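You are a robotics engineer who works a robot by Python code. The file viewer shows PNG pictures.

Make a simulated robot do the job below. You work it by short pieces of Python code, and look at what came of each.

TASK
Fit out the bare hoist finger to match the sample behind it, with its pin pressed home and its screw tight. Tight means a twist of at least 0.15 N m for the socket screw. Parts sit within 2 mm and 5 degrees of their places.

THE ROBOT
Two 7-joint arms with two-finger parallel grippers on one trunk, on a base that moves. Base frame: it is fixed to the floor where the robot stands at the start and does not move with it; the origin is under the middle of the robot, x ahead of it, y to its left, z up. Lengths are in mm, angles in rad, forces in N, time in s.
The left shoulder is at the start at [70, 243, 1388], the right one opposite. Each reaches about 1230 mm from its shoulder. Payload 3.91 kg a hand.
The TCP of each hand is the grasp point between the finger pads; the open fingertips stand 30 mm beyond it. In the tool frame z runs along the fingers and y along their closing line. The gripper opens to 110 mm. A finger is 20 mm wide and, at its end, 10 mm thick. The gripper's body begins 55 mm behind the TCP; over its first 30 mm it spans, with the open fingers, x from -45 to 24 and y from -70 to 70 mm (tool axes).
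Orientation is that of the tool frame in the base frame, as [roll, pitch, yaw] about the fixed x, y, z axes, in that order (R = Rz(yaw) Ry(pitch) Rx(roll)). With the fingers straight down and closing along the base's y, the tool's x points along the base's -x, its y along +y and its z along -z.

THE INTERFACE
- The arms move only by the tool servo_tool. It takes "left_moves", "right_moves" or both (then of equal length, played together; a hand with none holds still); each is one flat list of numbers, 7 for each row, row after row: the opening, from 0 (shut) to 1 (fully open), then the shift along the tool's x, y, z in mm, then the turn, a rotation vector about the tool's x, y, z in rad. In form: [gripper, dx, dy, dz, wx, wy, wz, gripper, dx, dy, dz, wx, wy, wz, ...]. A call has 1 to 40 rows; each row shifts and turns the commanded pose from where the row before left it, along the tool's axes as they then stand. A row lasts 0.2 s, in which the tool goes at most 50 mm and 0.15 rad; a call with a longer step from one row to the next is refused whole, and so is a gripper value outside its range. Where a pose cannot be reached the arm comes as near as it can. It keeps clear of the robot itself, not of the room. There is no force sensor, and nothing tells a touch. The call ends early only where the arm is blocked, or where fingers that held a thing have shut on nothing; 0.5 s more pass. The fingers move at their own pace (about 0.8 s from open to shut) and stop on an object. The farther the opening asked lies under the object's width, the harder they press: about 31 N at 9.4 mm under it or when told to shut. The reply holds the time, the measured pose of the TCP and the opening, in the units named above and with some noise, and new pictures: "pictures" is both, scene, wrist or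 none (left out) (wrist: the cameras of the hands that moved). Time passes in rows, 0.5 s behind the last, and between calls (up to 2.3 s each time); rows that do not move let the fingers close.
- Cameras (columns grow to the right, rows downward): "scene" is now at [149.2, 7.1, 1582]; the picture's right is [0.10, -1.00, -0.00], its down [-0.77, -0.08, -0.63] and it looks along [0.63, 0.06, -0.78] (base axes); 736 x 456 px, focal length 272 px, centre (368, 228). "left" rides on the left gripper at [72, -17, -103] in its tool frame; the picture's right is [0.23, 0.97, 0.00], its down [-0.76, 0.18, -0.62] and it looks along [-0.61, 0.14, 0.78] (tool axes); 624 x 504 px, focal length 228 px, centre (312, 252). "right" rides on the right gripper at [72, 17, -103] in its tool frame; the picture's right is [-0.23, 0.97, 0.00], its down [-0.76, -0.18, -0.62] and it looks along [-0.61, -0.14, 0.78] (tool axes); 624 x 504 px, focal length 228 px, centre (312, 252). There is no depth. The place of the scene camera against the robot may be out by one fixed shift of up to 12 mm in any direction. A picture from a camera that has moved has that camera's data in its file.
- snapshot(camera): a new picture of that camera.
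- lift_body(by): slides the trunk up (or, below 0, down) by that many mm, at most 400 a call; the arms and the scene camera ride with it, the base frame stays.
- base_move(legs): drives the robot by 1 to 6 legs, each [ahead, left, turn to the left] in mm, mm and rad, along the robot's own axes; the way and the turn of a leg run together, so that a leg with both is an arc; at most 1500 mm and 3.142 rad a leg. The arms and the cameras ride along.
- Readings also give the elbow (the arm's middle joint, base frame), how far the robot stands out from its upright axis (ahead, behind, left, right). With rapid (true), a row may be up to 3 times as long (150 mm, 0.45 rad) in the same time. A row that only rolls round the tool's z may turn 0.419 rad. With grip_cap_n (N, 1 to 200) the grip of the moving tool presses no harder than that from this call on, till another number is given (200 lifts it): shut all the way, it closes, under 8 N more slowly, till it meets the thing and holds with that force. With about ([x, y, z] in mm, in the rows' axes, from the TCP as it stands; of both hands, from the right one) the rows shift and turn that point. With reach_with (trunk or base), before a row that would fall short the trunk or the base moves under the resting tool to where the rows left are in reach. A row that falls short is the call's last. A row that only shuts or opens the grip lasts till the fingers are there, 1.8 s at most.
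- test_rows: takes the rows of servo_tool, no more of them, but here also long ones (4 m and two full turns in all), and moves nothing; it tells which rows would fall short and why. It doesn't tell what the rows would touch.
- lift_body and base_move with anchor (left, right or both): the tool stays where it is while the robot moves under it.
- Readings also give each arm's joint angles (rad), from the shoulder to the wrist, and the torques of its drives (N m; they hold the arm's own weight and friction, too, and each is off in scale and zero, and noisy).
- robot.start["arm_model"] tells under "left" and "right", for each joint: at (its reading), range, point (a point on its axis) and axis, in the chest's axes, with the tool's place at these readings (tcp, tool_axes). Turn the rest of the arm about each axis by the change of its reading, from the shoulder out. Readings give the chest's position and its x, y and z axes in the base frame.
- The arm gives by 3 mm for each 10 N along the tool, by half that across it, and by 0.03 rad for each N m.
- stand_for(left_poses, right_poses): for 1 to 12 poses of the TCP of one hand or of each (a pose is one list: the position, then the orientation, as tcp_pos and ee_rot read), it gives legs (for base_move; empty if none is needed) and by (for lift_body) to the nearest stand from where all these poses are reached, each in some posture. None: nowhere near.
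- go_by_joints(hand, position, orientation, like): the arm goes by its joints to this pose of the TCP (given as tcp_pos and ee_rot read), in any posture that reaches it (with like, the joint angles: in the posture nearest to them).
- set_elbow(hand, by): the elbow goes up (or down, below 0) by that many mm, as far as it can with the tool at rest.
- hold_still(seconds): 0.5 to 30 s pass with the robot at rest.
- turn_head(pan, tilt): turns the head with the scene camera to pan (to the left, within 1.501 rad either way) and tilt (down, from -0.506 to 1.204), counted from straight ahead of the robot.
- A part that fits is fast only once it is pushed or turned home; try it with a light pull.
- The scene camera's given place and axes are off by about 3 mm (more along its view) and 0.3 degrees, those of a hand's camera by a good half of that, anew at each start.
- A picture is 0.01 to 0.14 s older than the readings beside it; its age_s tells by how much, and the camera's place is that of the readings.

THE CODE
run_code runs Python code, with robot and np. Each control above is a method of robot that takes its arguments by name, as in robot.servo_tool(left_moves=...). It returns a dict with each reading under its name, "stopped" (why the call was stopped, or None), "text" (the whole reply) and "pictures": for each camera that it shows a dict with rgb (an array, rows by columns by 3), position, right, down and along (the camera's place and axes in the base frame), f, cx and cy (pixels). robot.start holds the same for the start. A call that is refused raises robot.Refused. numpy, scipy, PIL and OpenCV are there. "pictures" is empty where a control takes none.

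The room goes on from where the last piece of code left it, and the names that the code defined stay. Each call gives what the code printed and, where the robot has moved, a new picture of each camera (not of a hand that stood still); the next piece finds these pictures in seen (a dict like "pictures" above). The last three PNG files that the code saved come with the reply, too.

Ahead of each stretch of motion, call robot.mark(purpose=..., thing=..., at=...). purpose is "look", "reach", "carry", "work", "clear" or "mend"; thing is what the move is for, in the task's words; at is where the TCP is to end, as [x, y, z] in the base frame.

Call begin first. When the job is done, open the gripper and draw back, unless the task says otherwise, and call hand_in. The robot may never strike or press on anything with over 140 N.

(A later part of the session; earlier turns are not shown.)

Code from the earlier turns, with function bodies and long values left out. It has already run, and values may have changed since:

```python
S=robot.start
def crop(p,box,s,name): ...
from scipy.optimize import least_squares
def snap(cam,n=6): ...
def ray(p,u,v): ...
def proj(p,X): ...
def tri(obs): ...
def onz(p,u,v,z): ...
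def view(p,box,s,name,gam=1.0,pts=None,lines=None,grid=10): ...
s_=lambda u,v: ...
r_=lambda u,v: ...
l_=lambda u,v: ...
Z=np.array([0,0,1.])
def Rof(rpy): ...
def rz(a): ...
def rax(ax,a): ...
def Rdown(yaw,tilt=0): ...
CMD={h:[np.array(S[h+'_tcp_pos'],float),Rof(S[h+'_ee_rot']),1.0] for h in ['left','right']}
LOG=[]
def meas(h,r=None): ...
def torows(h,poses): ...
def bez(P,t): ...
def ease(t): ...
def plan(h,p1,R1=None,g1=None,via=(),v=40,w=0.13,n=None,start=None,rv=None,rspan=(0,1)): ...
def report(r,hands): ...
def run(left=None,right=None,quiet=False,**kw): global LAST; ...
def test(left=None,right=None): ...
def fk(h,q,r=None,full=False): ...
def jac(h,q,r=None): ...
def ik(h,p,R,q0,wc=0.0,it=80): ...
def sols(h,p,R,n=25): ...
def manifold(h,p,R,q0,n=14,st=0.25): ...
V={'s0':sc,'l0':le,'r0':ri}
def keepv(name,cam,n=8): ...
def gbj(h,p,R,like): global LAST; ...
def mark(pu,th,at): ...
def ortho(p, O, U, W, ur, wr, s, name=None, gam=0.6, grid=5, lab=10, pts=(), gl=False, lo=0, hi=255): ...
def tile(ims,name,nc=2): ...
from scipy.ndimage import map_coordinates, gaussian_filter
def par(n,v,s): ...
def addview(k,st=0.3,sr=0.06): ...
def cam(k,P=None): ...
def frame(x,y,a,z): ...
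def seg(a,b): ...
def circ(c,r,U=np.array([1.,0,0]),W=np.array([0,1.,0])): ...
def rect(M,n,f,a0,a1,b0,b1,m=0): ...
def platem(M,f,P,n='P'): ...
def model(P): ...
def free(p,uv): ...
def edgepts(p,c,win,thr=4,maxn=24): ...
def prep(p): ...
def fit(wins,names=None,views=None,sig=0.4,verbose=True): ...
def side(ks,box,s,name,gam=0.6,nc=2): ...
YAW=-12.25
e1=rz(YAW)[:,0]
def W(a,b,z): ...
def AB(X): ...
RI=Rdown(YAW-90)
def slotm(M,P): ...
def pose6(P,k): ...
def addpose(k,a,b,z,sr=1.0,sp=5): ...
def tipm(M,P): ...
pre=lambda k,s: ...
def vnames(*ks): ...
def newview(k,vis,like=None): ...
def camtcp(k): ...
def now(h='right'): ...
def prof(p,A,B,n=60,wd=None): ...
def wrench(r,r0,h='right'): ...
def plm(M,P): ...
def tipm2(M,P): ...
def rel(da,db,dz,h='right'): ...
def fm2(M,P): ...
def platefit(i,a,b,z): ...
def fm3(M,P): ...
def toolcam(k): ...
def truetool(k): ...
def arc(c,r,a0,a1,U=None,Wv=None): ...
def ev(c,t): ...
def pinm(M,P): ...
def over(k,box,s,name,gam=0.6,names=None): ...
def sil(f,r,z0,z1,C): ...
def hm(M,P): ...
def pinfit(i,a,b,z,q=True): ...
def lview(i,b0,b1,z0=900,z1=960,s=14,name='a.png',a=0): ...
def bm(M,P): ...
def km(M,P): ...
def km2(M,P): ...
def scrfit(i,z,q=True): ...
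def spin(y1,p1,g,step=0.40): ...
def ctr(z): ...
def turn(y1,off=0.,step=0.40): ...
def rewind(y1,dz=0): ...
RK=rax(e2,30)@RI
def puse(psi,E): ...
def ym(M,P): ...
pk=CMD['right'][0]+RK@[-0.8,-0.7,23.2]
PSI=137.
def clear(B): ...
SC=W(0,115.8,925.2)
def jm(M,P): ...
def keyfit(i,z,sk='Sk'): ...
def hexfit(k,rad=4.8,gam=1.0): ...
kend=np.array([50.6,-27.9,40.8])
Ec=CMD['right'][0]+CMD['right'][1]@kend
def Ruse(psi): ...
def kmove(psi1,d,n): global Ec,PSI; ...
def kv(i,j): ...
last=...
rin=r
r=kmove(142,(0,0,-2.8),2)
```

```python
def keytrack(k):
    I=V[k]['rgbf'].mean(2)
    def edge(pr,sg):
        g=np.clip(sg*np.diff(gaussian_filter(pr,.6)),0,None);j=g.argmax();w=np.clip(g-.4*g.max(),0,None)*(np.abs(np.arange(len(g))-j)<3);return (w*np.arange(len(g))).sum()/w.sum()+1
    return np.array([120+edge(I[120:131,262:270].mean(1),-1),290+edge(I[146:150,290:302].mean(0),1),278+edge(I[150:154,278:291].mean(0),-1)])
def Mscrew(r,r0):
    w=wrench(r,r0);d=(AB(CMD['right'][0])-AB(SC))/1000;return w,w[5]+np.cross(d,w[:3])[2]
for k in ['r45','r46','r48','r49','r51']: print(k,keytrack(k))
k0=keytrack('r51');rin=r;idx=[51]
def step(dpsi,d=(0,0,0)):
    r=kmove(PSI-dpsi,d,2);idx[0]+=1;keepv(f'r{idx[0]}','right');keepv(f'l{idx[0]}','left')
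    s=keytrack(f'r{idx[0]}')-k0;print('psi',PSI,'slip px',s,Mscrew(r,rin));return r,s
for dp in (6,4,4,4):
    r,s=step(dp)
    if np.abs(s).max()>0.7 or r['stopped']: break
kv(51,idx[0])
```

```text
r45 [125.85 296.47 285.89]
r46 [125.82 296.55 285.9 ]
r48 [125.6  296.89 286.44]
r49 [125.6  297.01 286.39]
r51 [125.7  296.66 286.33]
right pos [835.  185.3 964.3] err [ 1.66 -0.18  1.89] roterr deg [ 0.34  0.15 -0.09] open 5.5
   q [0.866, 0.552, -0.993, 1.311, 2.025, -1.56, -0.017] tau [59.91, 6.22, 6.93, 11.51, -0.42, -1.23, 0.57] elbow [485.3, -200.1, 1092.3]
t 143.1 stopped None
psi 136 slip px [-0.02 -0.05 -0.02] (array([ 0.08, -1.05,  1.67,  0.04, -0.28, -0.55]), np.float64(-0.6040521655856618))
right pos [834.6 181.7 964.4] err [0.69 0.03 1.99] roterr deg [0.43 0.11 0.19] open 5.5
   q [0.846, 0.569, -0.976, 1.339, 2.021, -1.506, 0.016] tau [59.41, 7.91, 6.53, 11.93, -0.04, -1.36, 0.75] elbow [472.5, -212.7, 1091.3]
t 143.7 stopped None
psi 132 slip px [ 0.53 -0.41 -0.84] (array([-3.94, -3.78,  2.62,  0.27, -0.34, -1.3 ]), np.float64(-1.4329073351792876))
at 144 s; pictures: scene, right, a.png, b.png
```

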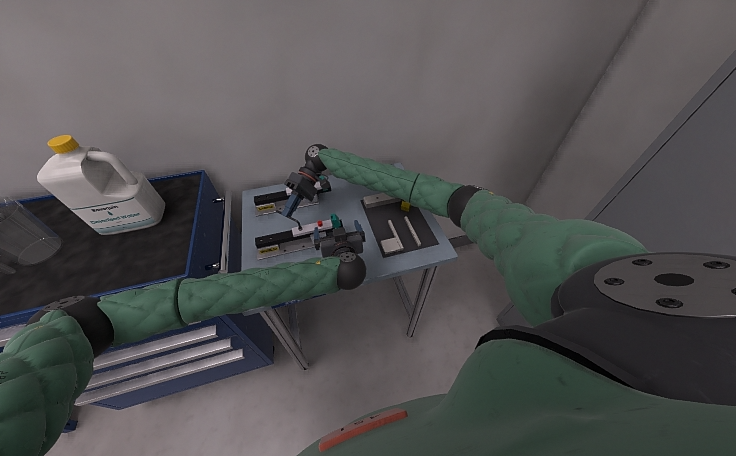

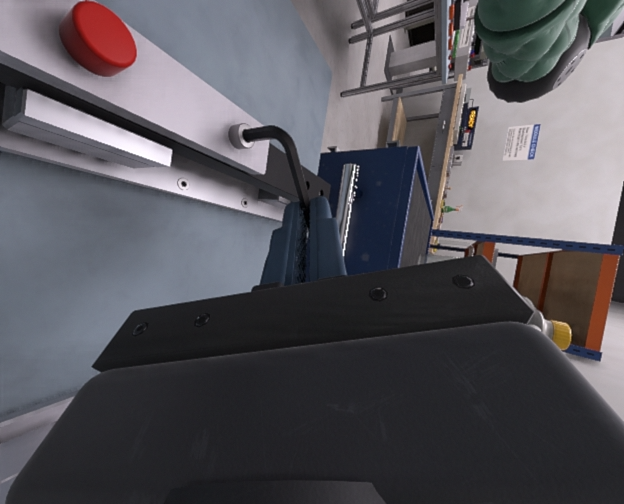

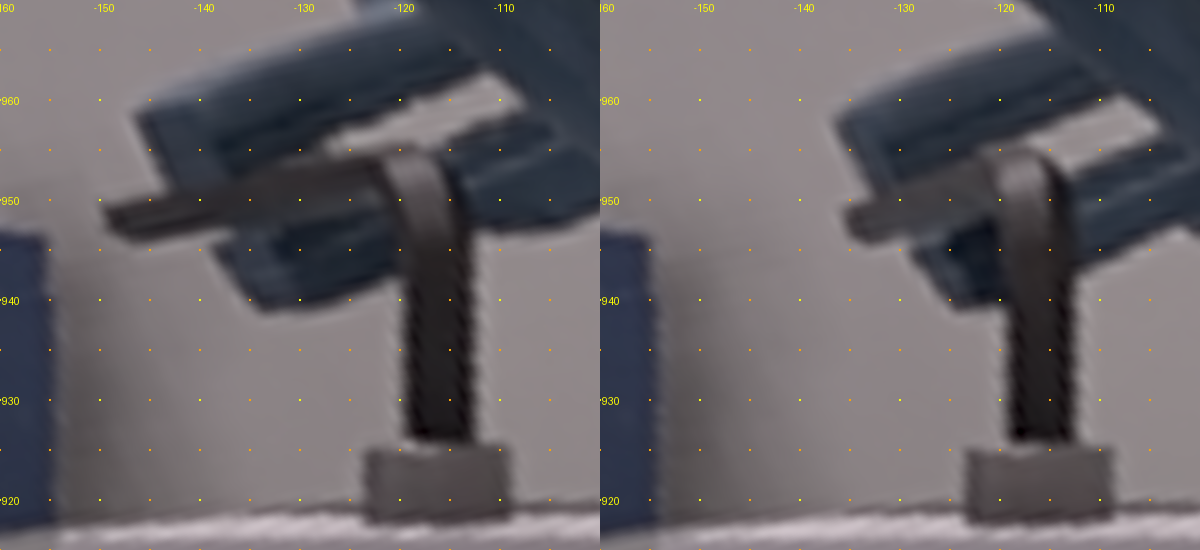

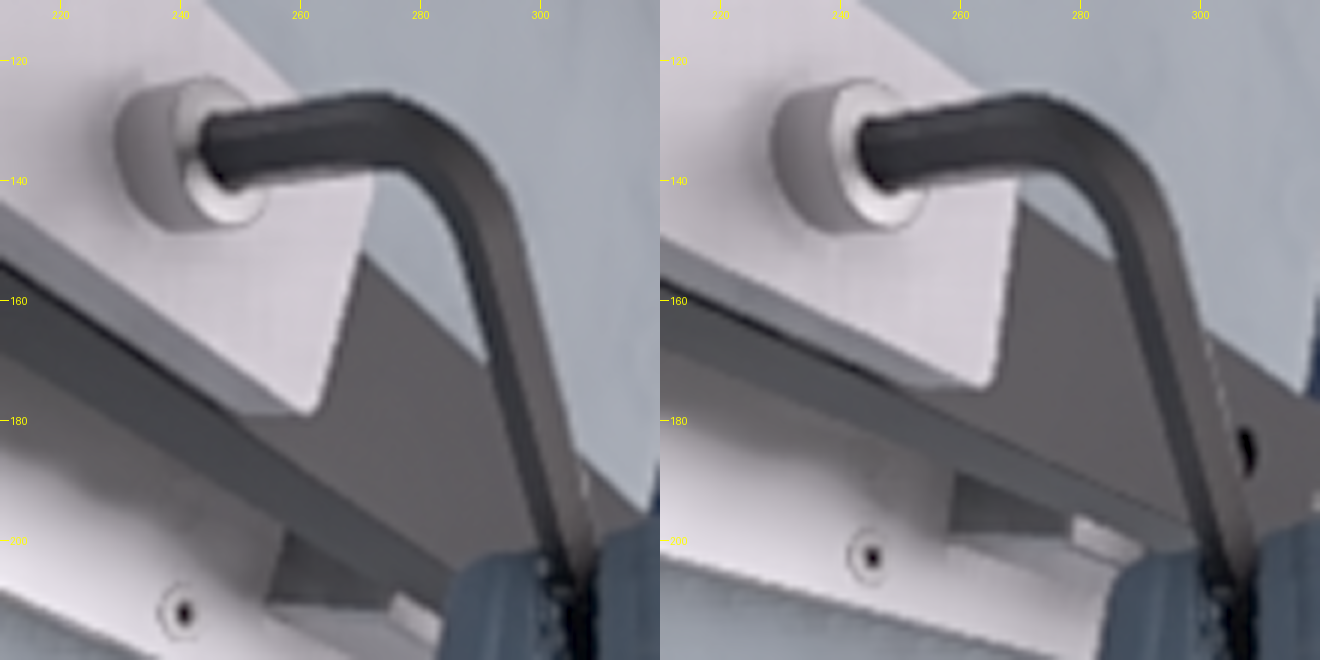

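```python
for i,(rr,c) in enumerate(LOG): print(i,rr['time_s'],AB(c['right'][0]).round(),rr['right_opening'],end=' | ')
FREE=[rr for rr,c in LOG if rr['time_s'] in (28.5,29.7,34.0,35.5,36.1,38.6,43.9,53.5,54.6,59.3,64.8,65.7,75.9,82.4,83.2,84.2,126.3,129.3,130.9,137.7,138.9)]+[S]
def gfeat(rr):
    P,Q,pts,axs=fk('right',rr['right_joint angles'],rr,True);F=np.zeros((7,5))
    for i in range(7):
        g=lambda v:axs[i]@np.cross(v,Z)*9.81
        if i<3: F[i,0]=g((pts[3]-pts[i])/1000)
        if i<5: F[i,1]=g((pts[5]-pts[i])/1000)
        for j in range(3): F[i,2+j]=g(Q[:,j])
    return F
FF=np.array([gfeat(x) for x in FREE]);TT=np.array([x['right_joint torques'] for x in FREE]);sg=np.array([1,1,.6,.4,.15,.12,.05])
s=least_squares(lambda x:np.r_[((FF@x[:5]*x[5:12]+x[12:]-TT)/sg).ravel(),(x[5:12]-1)/.06],np.r_[2,3,0,0,.1,np.ones(7),np.zeros(7)]);GX=s.x
print('\n',len(FREE),GX);RES=FF@GX[:5]*GX[5:12]+GX[12:]-TT;print(RES.std(0));print(RES[-3:-1])
def load(rr):
    d=(np.array(rr['right_joint torques'])-GX[12:])/GX[5:12]-gfeat(rr)@GX[:5]
    P,Q,pts,axs=fk('right',rr['right_joint angles'],rr,True);K=P+Q@kend
    J=np.vstack([np.cross(axs,(K-pts)/1000).T,axs.T]);w=1/np.maximum(RES.std(0),[.8,.8,.5,.4,.15,.12,.05]);A=J.T*w[:,None]
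    F=np.linalg.lstsq(A,d*w,rcond=None)[0];sd=np.sqrt(np.diag(np.linalg.inv(A.T@A)));Rt=rz(-YAW)
    return np.r_[Rt@F[:3],Rt@F[3:]],sd,d
for rr,c in LOG[-8:]: print(rr['time_s'],*load(rr))
```

```text
0 28.5 [  39. -170.  950.] 60.3 | 1 29.7 [  41. -170.  901.] 46.3 | 2 30.6 [  41. -170.  901.] 29.7 | 3 34.0 [ 37. -38. 944.] 29.7 | 4 35.5 [ 33.   2. 942.] 29.7 | 5 36.1 [ 30.   2. 940.] 29.7 | 6 36.8 [ 23.   2. 940.] 29.7 | 7 37.7 [ 25.   2. 940.] 29.7 | 8 38.6 [ 30.   2. 942.] 29.7 | 9 39.6 [ 24.   2. 942.] 29.7 | 10 41.2 [ -1.   2. 942.] 29.7 | 11 41.7 [ -0.   2. 942.] 46.5 | 12 43.9 [ -30. -221.  919.] 46.5 | 13 45.8 [ -30. -221.  897.] 28.9 | 14 53.5 [  0.  85. 943.] 28.9 | 15 54.6 [ -1.  75. 938.] 28.9 | 16 55.3 [ -2.  74. 936.] 28.9 | 17 56.1 [ -2.  74. 936.] 42.1 | 18 59.3 [ 110. -180.  923.] 28.8 | 19 60.9 [ 110. -179.  907.] 14.7 | 20 64.8 [ -0.  51. 979.] 14.7 | 21 65.7 [ -2.  52. 968.] 14.7 | 22 67.2 [ -2.  51. 955.] 14.6 | 23 67.9 [ -2.  51. 946.] 14.6 | 24 68.9 [ -2.  51. 937.] 14.7 | 25 69.7 [ -2.  51. 949.] 14.6 | 26 71.1 [ -2.  51. 947.] 26.7 | 27 75.9 [ 110. -260.  920.] 26.7 | 28 77.3 [ 108. -260.  907.] 11.2 | 29 82.4 [ -1. 115. 972.] 11.1 | 30 83.2 [ -2. 114. 964.] 11.1 | 31 84.2 [ -2. 114. 958.] 11.1 | 32 85.0 [ -2. 114. 952.] 11.1 | 33 85.4 [ -2. 114. 950.] 11.1 | 34 87.5 [ -2. 114. 949.] 11.1 | 35 89.2 [ -1. 115. 949.] 11.1 | 36 94.3 [ -1. 115. 949.] 12.2 | 37 97.8 [ -1. 116. 947.] 12.1 | 38 102.3 [ -1. 114. 948.] 12.3 | 39 105.8 [ -1. 115. 947.] 12.2 | 40 110.6 [ -1. 114. 948.] 12.3 | 41 112.9 [ -1. 115. 947.] 12.1 | 42 113.8 [ -1. 115. 947.] 12.1 | 43 114.7 [ -1. 114. 947.] 12.1 | 44 115.7 [ -1. 114. 947.] 12.1 | 45 119.5 [ -1. 114. 947.] 12.2 | 46 120.5 [ -1. 114. 947.] 12.2 | 47 121.4 [ -1. 115. 947.] 12.1 | 48 122.3 [ -1. 115. 947.] 12.1 | 49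 123.0 [ -1. 115. 947.] 11.5 | 50 123.8 [ -1. 115. 947.] 12.0 | 51 124.6 [ -1. 115. 947.] 11.8 | 52 126.3 [  0.  55. 976.] 21.7 | 53 129.3 [ -66. -226.  911.] 13.4 | 54 130.9 [ -79. -227.  892.] 13.4 | 55 131.7 [ -79. -227.  892.] 5.5 | 56 137.7 [ 50. 137. 982.] 5.5 | 57 138.9 [ 40. 152. 972.] 5.5 | 58 139.9 [ 42. 150. 968.] 5.5 | 59 140.6 [ 44. 147. 965.] 5.5 | 60 141.5 [ 47. 142. 965.] 5.5 | 61 142.4 [ 48. 141. 962.] 5.5 | 62 143.1 [ 50. 136. 962.] 5.5 | 63 143.7 [ 52. 132. 962.] 5.5 | 
 22 [ 7.11  3.27  0.   -0.    0.15  1.18  0.83  0.95  0.98  1.03  0.97  1.    3.8  -4.56 -6.11  4.24 -0.34 -0.74  0.62]
[0.77 0.63 0.42 0.28 0.09 0.08 0.04]
[[-1.54  0.12 -0.01  0.49  0.1   0.01 -0.  ]
 [-1.42 -0.22 -0.65  0.14 -0.26 -0.07 -0.06]]
137.7 [ 3.49  1.33 -0.1  -0.26  0.43  0.55] [2.   0.9  0.69 0.18 0.33 0.36] [ 1.31 -0.14  0.01 -0.5  -0.1  -0.01  0.  ]
138.9 [ 1.22  0.06  1.11  0.07  0.2  -0.08] [2.08 0.96 0.78 0.16 0.39 0.31] [ 1.21  0.26  0.69 -0.14  0.26  0.07  0.06]
139.9 [ 0.6  -1.05 -3.38 -0.02  0.09  0.  ] [2.05 0.96 0.8  0.16 0.39 0.32] [-2.26  1.16 -1.17 -1.17 -0.68 -0.02 -0.11]
140.6 [-1.63 -3.1  -7.04 -0.18 -0.58 -0.03] [2.05 0.95 0.8  0.16 0.39 0.33] [-5.27  2.6  -3.2  -1.74 -1.9  -0.26 -0.32]
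141.5 [-1.29 -3.46 -3.11  0.1  -0.32 -0.38] [2.   0.93 0.78 0.17 0.37 0.35] [-2.61  2.84 -1.34 -1.33 -0.93 -0.24 -0.12]
142.4 [-3.2  -3.23 -6.23 -0.14 -0.14  0.09] [1.99 0.92 0.78 0.17 0.37 0.35] [-5.68  2.2  -3.77 -1.3  -1.34 -0.87 -0.16]
143.1 [-0.47 -2.22 -4.7  -0.29 -0.09  0.04] [1.96 0.91 0.77 0.18 0.35 0.37] [-3.74  2.   -2.18 -1.64 -1.33 -0.47 -0.08]
143.7 [-2.84 -3.85 -3.63 -0.11 -0.18 -0.42] [1.93 0.91 0.77 0.19 0.34 0.38] [-3.3   3.25 -2.69 -1.34 -0.96 -0.66  0.1 ]
at 144 s; pictures: none, as the robot has not moved
```

```python
r,s=step(3,(0,0,-0.2));print(*load(r));kv(idx[0]-1,idx[0])
```

```text
right pos [834.7 179.1 963.2] err [0.54 0.31 0.99] roterr deg [ 0.54 -0.12  0.21] open 5.5
   q [0.833, 0.585, -0.965, 1.361, 2.016, -1.461, 0.045] tau [55.54, 9.49, 5.59, 10.36, -1.37, -1.44, 0.87] elbow [466.2, -217.5, 1090.6]
t 144.4 stopped None
psi 129 slip px [ 0.8  -1.45 -1.89] (array([-4.86, -5.77, -0.93, -0.18, -0.8 , -1.68]), np.float64(-1.914922823788058))
[-2.06 -4.66 -7.01 -0.69 -0.25 -0.52] [1.91 0.91 0.76 0.2  0.33 0.38] [-5.96  4.46 -3.79 -3.   -2.25 -0.78  0.22]
at 144 s; pictures: scene, right, a.png, b.png
```

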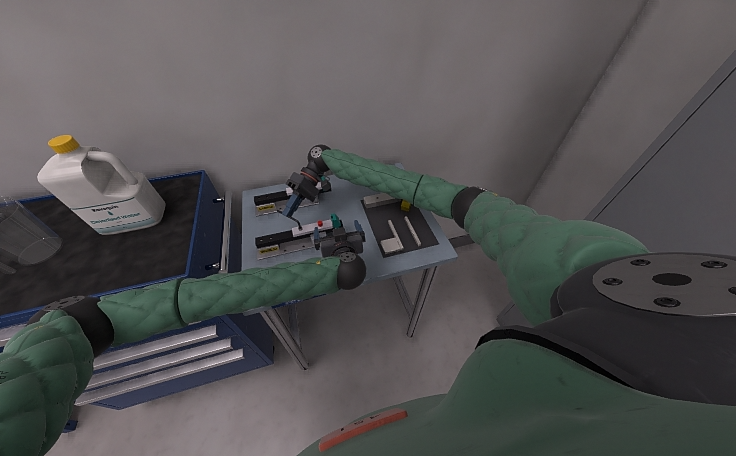

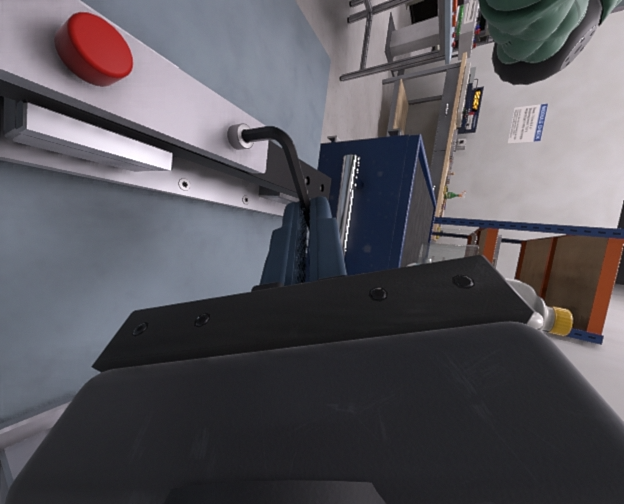

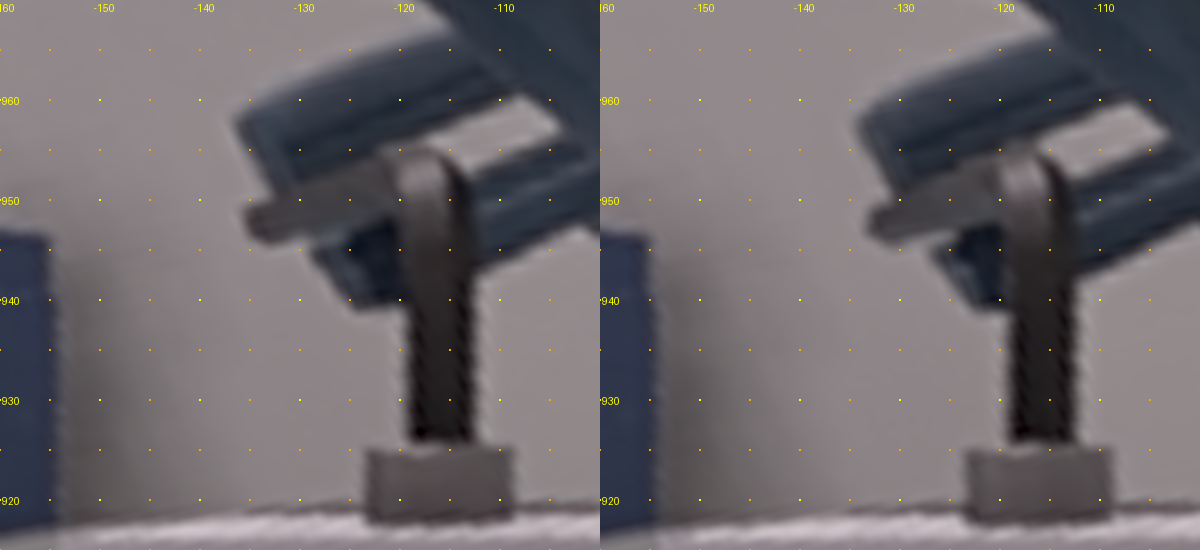

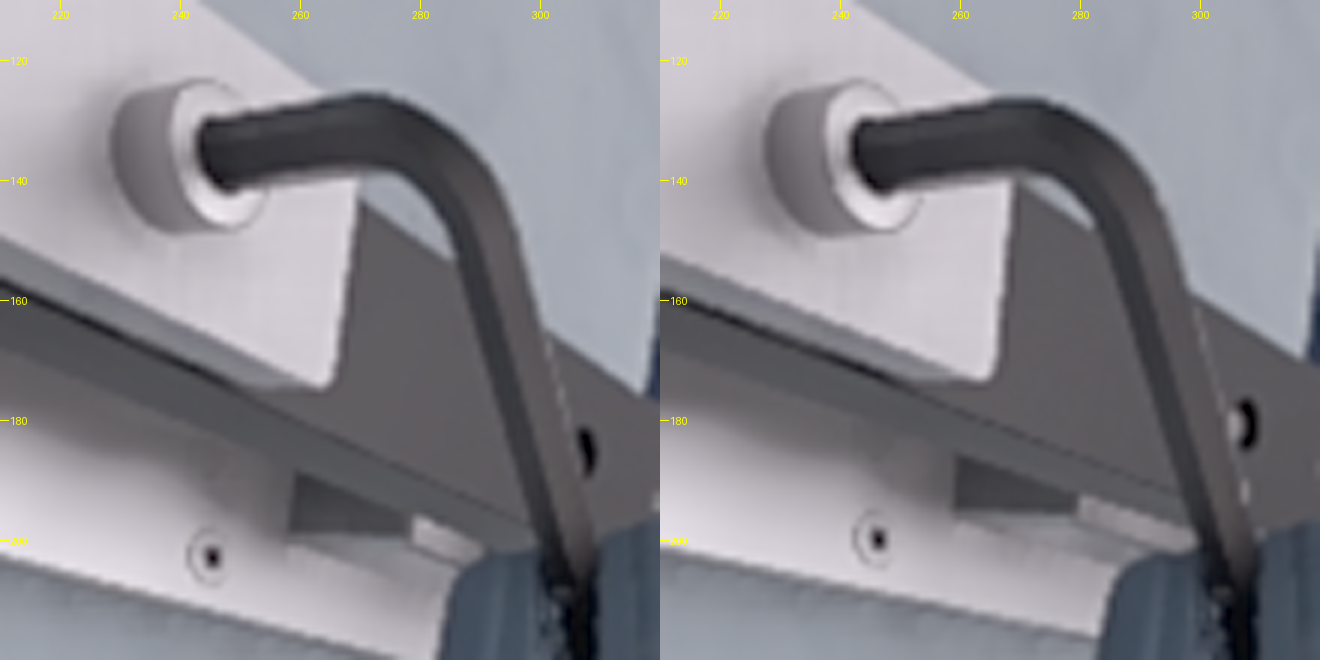

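```python
r,s=step(3,(0,0,0.3));print(*load(r));kv(idx[0]-1,idx[0])
```

```text
right pos [834.7 175.6 963.6] err [ 0.44 -0.3   1.09] roterr deg [ 0.63 -0.23  0.29] open 5.5
   q [0.826, 0.606, -0.97, 1.386, 2.025, -1.407, 0.07] tau [56.31, 11.01, 7.86, 10.88, -0.63, -1.35, 0.88] elbow [461.7, -229.5, 1090.6]
t 145.2 stopped None
psi 126 slip px [ 1.01 -1.73 -2.25] (array([-6.94, -9.02,  2.39,  0.27, -0.85, -2.32]), np.float64(-2.7222078897164526))
[-3.59 -7.21 -3.53 -0.17 -0.52 -1.14] [1.88 0.92 0.76 0.21 0.32 0.38] [-4.64  5.62 -1.61 -2.39 -1.52 -0.72  0.23]
at 145 s; pictures: scene, a.png, b.png
```

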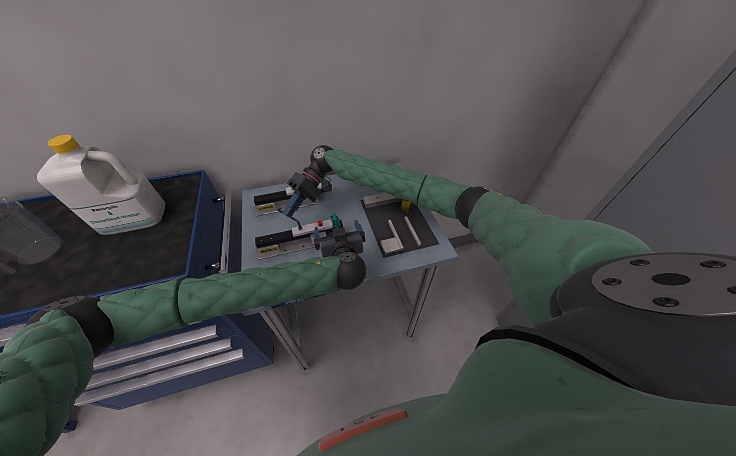

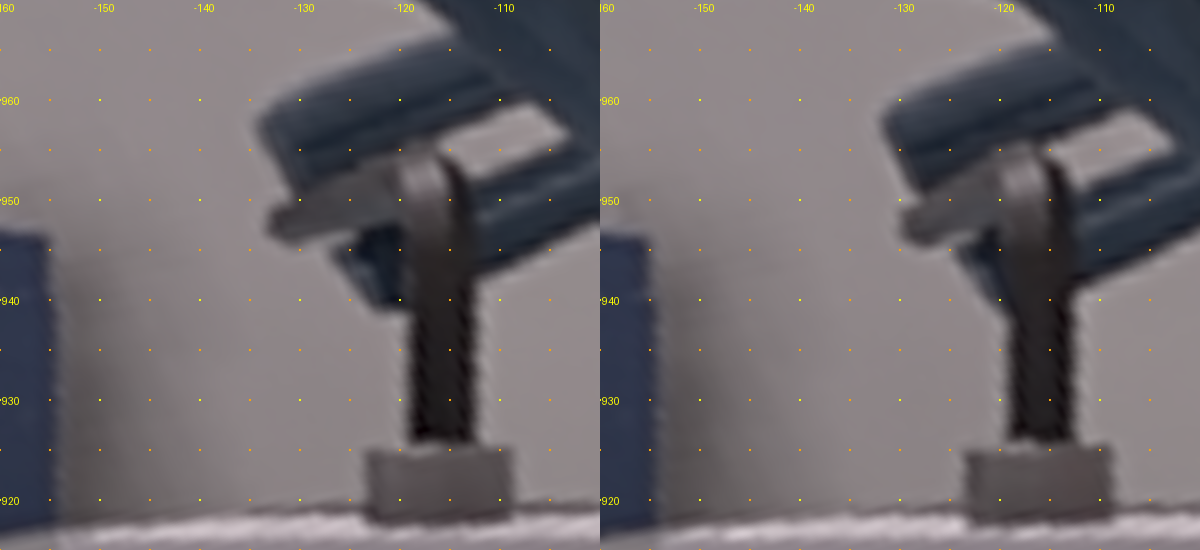

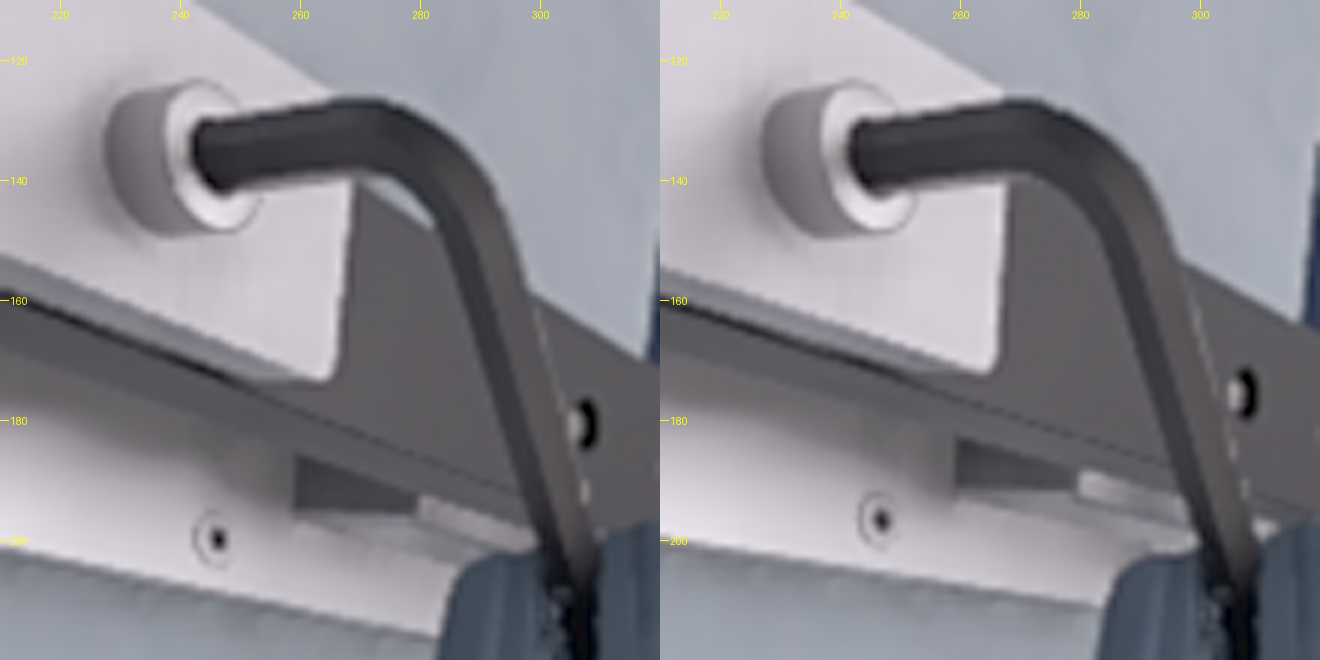

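```python
r,s=step(4,(0,0,0));print(*load(r));kv(idx[0]-1,idx[0])
```

```text
right pos [835.5 173.3 963.5] err [1.34 1.25 0.99] roterr deg [ 0.46 -0.02  0.28] open 5.1
   q [0.806, 0.625, -0.956, 1.415, 2.012, -1.346, 0.113] tau [56.51, 10.96, 7.5, 10.4, -0.67, -1.46, 0.99] elbow [448.9, -237.0, 1087.5]
t 145.9 stopped None
psi 122 slip px [ 1.36  2.78 -2.78] (array([-5.34, -8.45,  1.78,  0.14, -0.54, -1.97]), np.float64(-2.3889236470929482))
[ 0.03 -4.94 -4.14 -0.59  0.2  -0.28] [1.86 0.92 0.76 0.21 0.31 0.39] [-3.54  4.69 -2.09 -2.97 -1.54 -0.88  0.34]
at 146 s; pictures: scene, right, a.png, b.png
```

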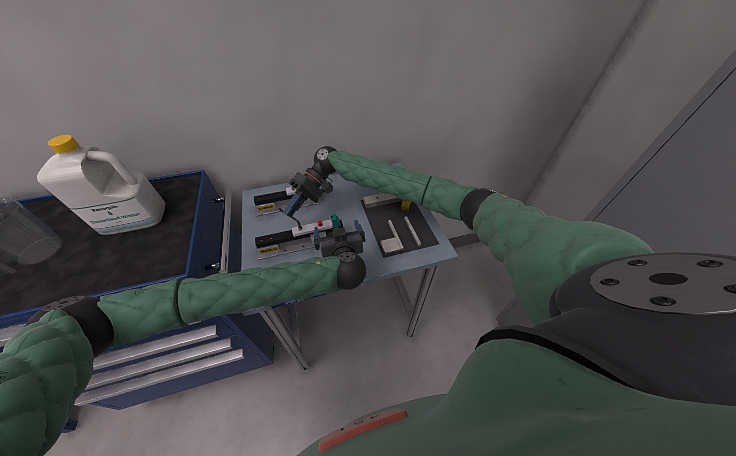

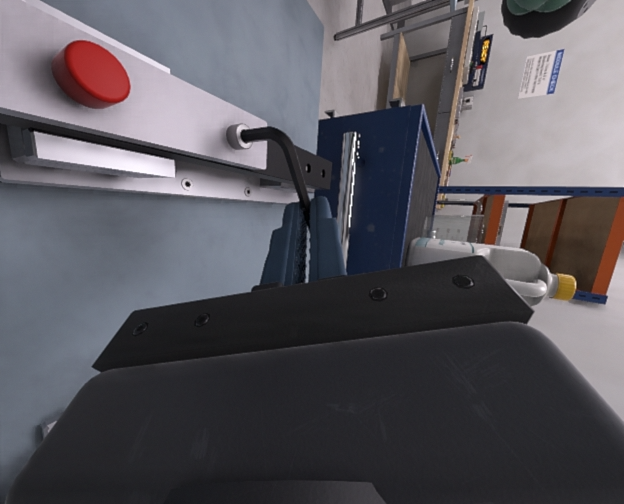

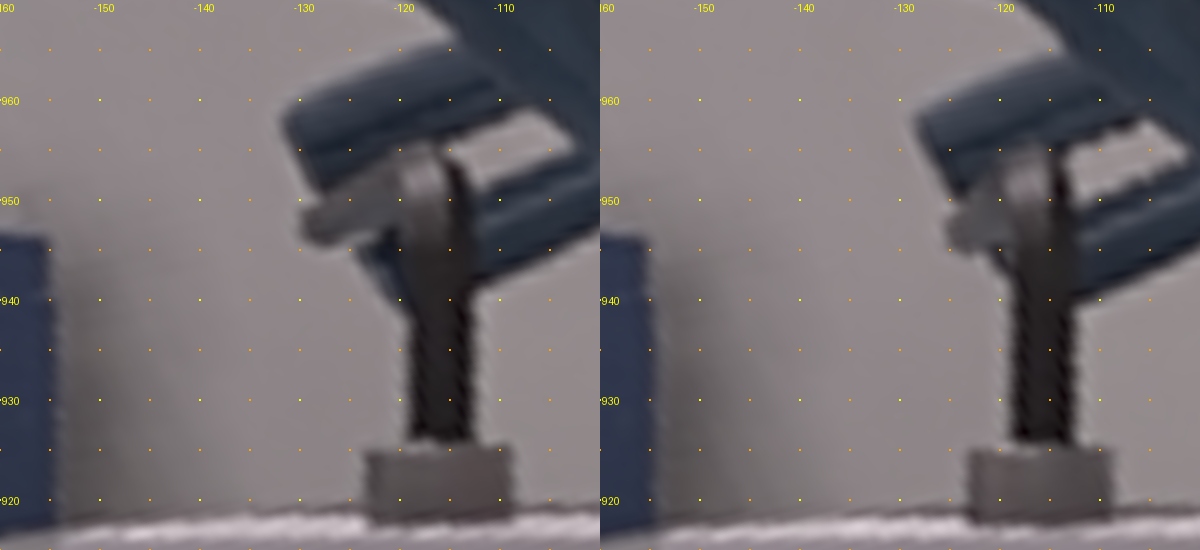

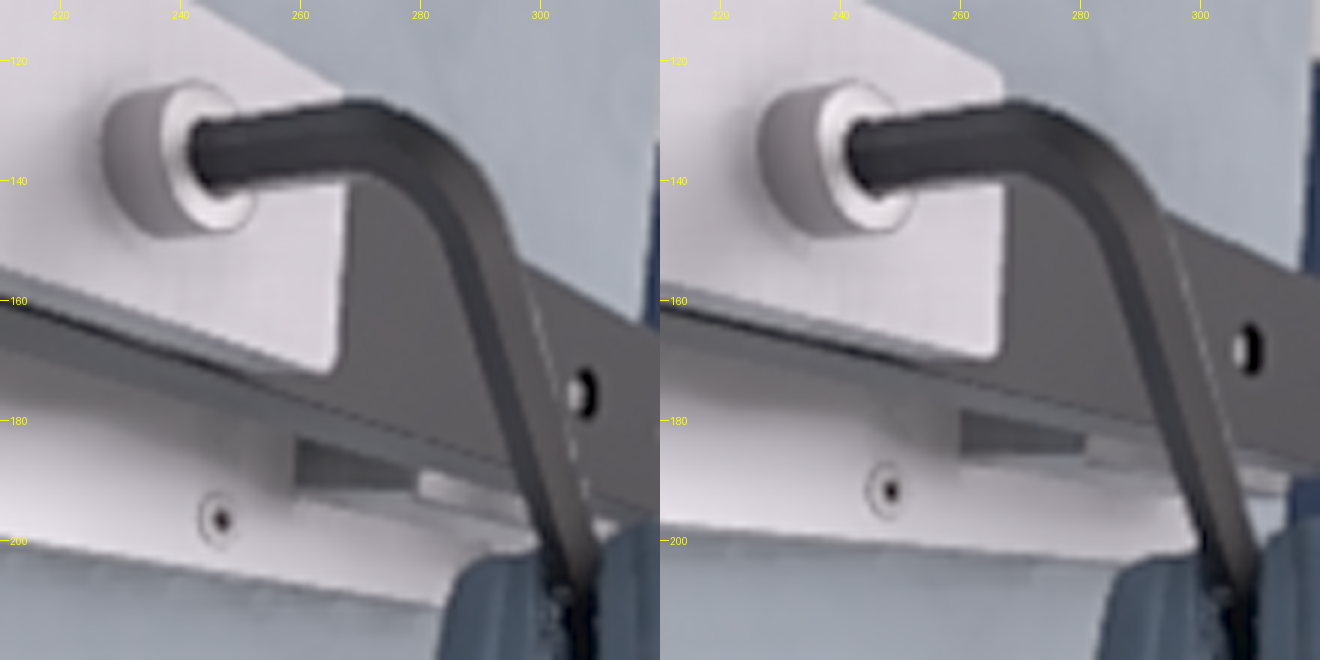

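```python
mark('clear','hex key out of the socket screw',puse(126.5,Ec+16*Z))
r,s=step(-4.5,(0.3,0.5,0.8));print(*load(r))
if r['right_opening']>4.5 and abs(load(r)[2][6])<0.25:
    r=kmove(PSI,(0,0,9),3);idx[0]+=1;keepv(f'r{idx[0]}','right');keepv(f'l{idx[0]}','left');print(*load(r))
kv(idx[0]-1,idx[0])
```

```text
right pos [835.8 176.6 964.1] err [ 1.15 -0.21  0.79] roterr deg [-0.11 -0.12 -0.33] open 5.2
   q [0.827, 0.606, -0.97, 1.389, 2.012, -1.407, 0.082] tau [63.04, 8.52, 9.8, 11.92, 0.87, -0.89, 0.67] elbow [462.3, -229.2, 1089.5]
t 146.6 stopped None
psi 126.5 slip px [ 0.62 -0.62 -1.3 ] (array([-0.68, -4.58,  6.39,  0.79, -0.02, -1.2 ]), np.float64(-1.43916108259569))
[ 2.28 -2.62  0.12  0.18  0.36  0.09] [1.88 0.92 0.76 0.21 0.33 0.38] [ 1.09  2.65  0.42 -1.32 -0.05 -0.25  0.02]
right pos [834.4 177.8 972.4] err [-0.25  0.99  0.09] roterr deg [-0.   -0.07  0.25] open 5.2
   q [0.833, 0.607, -0.967, 1.398, 2.016, -1.419, 0.089] tau [63.32, 6.24, 9.06, 12.34, 0.97, -0.71, 0.54] elbow [464.1, -228.1, 1093.9]
t 147.5 stopped None
[ 3.72  1.05 -0.99  0.01  0.64  0.74] [1.87 0.92 0.75 0.21 0.32 0.38] [ 1.21  0.02 -0.42 -0.85  0.04 -0.07 -0.11]
at 148 s; pictures: scene, right, a.png, b.png
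```

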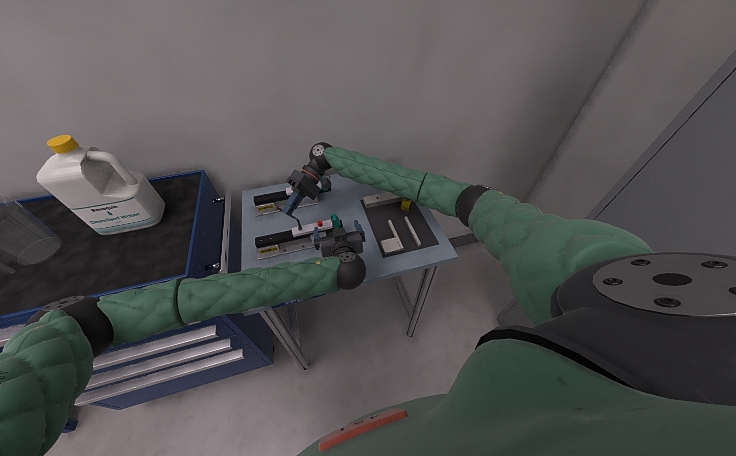

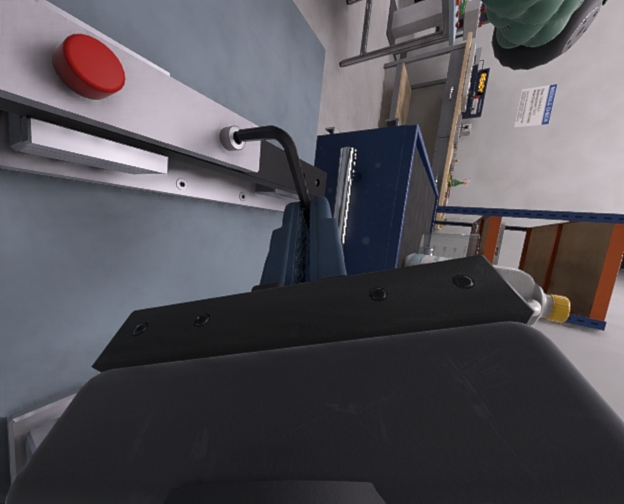

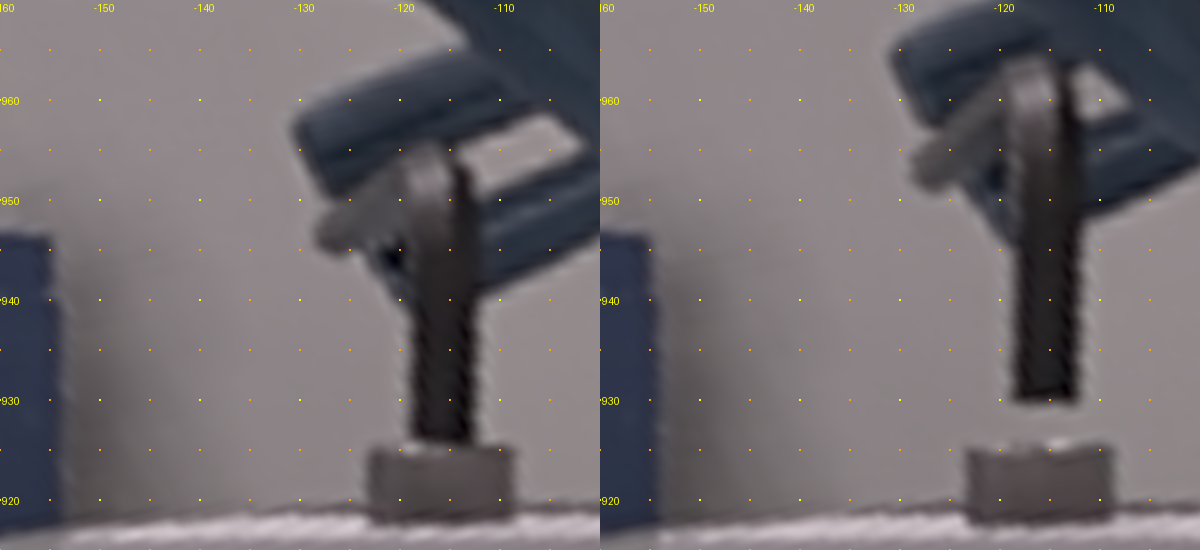

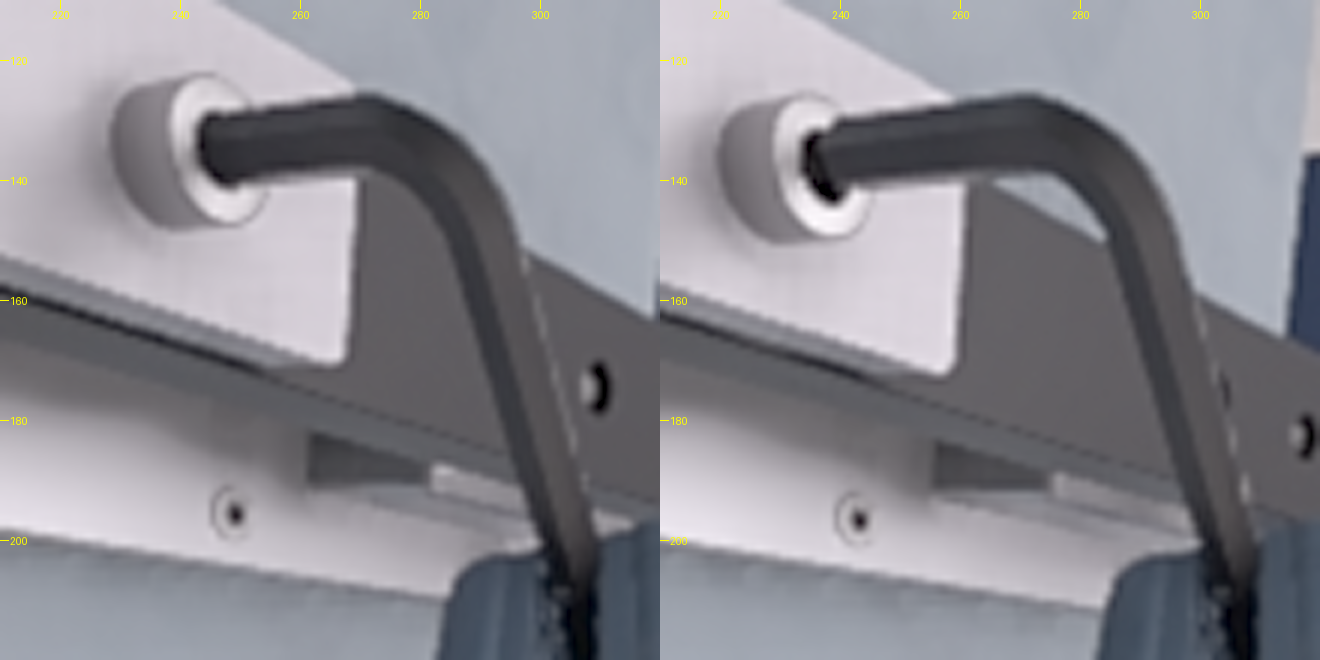

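```python
p0=CMD['right'][0];pd=pk+2.5*Z
B=plan('right',pd,RK,0,via=[p0+55*Z,W(105,60,1050),W(75,-200,1040),pk+110*Z],v=45,w=0.149,rspan=(0.12,0.92))
t=test(right=B);print(len(B))
if 'short' not in t['text']:
    mark('carry','hex key',pk)
    r=run(right=B);print(*load(r));keepv('r60','right');keepv('l60','left',16)
    side(['r44','r60'],(220,90,360,250),4.7,'a.png');lview(60,-25,155,885,950,7,'b.png')
```

```text
every row is in reach
27
right pos [ 631.8 -142.6  893.9] err [ 1.28 -0.93 -0.25] roterr deg [-0.06  0.01  0.06] open 5.2
   q [0.93, 1.131, -1.37, 1.766, 1.611, -1.599, 2.391] tau [43.26, 15.62, 10.03, 9.28, 0.11, -1.13, 0.58] elbow [323.8, -418.9, 1235.6]
t 153.4 stopped None
[-1.86 -0.93  0.5   0.14 -0.53 -0.19] [1.53 0.85 0.95 0.2  0.38 0.21] [-0.27  0.75 -0.1   0.32 -0.1   0.07 -0.02]
at 153 s; pictures: scene, right, a.png, b.png
```

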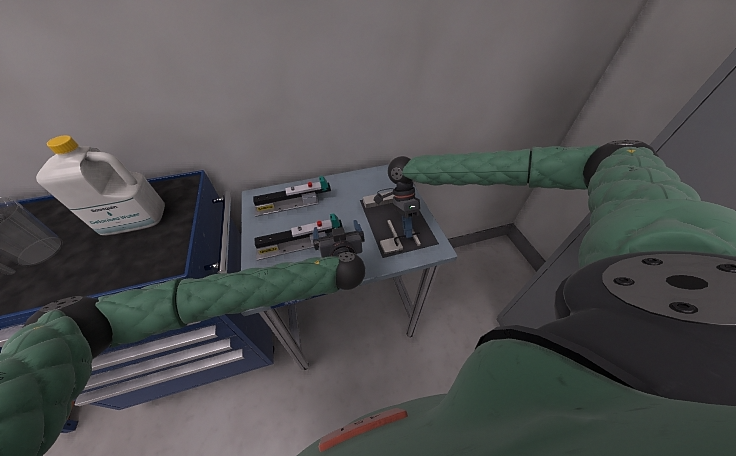

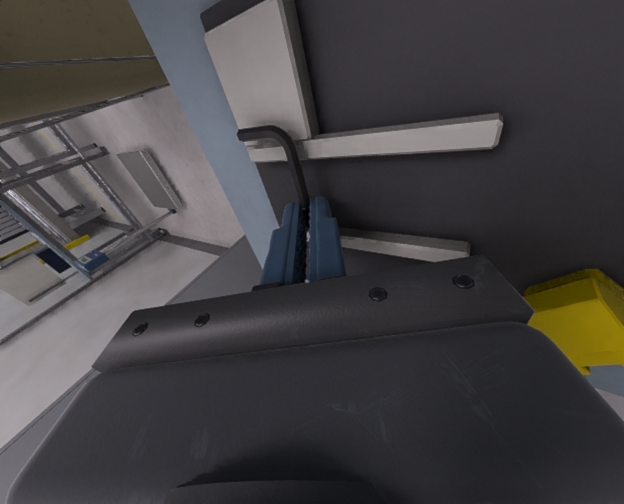

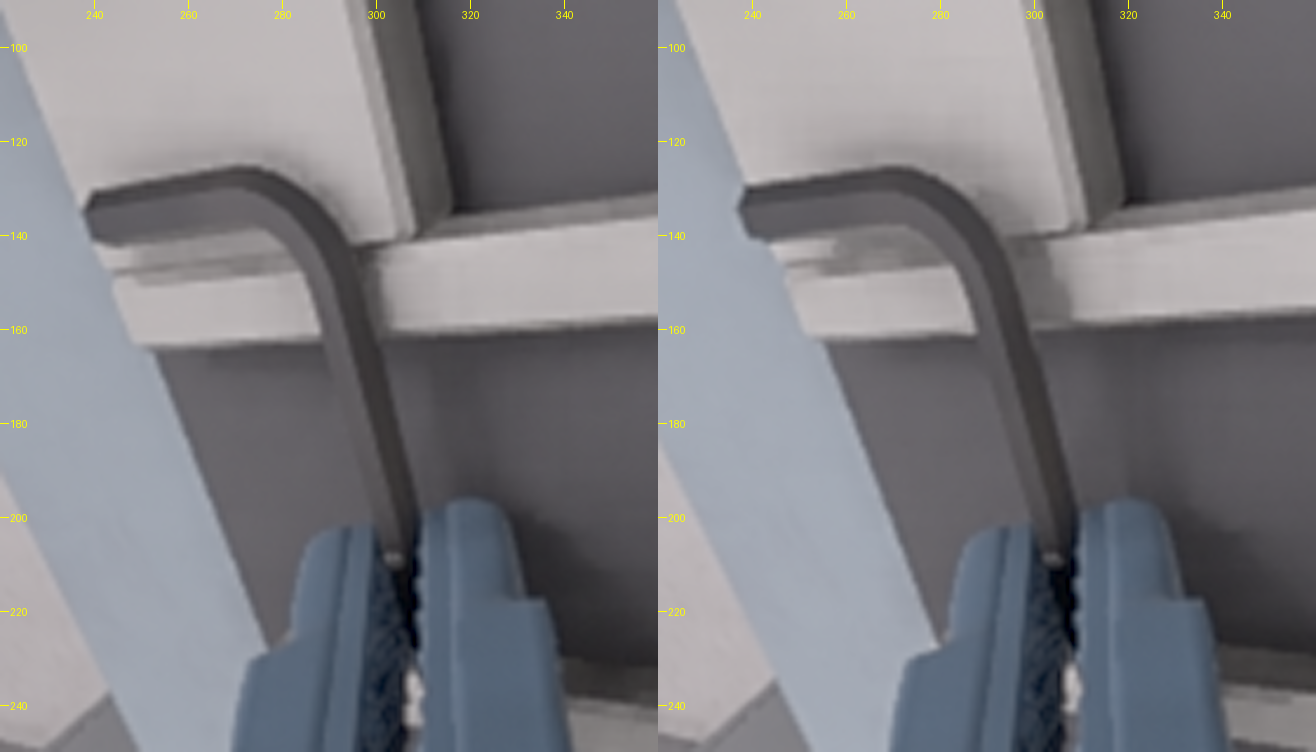

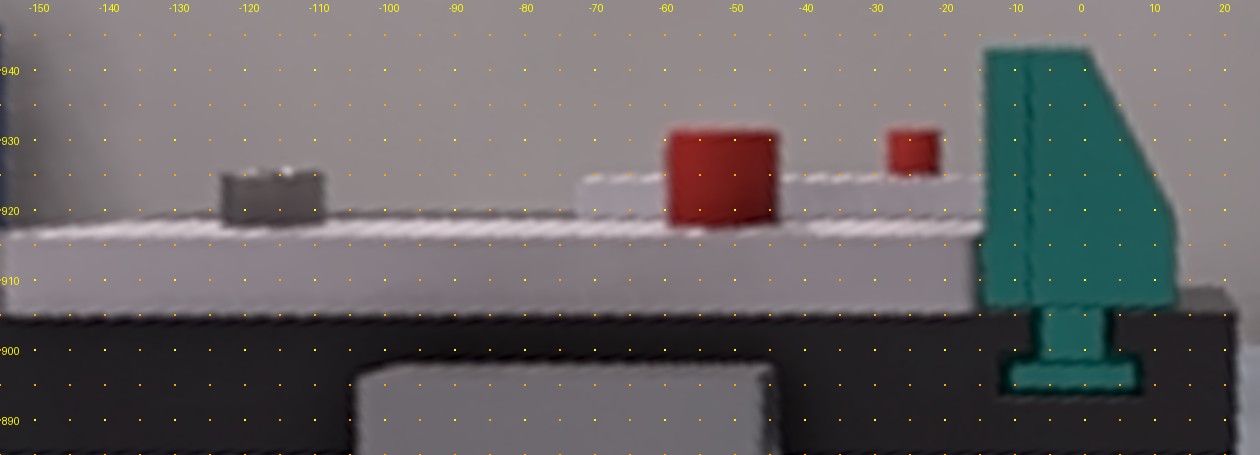

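```python
pd=pk+0.9*Z
r=run(right=[[pd,RK,0],[pd,RK,0]],quiet=True)
pe=pd-RK[:,2]*40+120*Z-20*e1
mark('clear','hex key',pe)
B0=[[pd,RK,0.125],[pd,RK,0.125],[pd-RK[:,2]*6,RK,0.125],[pd-RK[:,2]*18,RK,0.125]]
r=run(right=B0[:1],quiet=True)
B=B0[2:]+plan('right',pe,RI,0.125,via=[pd-RK[:,2]*60],start=B0[-1],n=7)
for x in B[4:]: x[2]=1.0
A=plan('left',rel(-70,30,110,'left'),Rdown(-20,52),n=len(B))
t=test(left=A,right=B)
if 'short' not in t['text']:
    r=run(left=A,right=B);keepv('r61','right');keepv('l61','left')
    view(V['l61'],(230,40,480,220),5,'a.png',0.7)
```

```text
every row is in reach
left pos [ 615.1  130.2 1075.3] err [ 0.4  -1.44  0.76] roterr deg [ 0.06  0.01 -0.02] open 110.0
   q [1.143, 0.314, -1.627, 2.204, 0.218, -1.597, 1.477] tau [38.21, 1.93, 15.0, 5.08, -0.92, -0.35, 0.08] elbow [586.5, 671.5, 1170.8]
right pos [ 629.7 -142.8 1047.8] err [-0.82 -1.13  0.6 ] roterr deg [-0.02 -0.09  0.11] open 109.8
   q [1.012, 1.342, -1.253, 2.14, 1.333, -1.443, 2.576] tau [32.49, 14.27, 10.72, 7.32, -0.1, -0.77, 0.64] elbow [246.4, -464.0, 1315.2]
t 157.5 stopped None
at 158 s; pictures: scene, right, left, a.png
```

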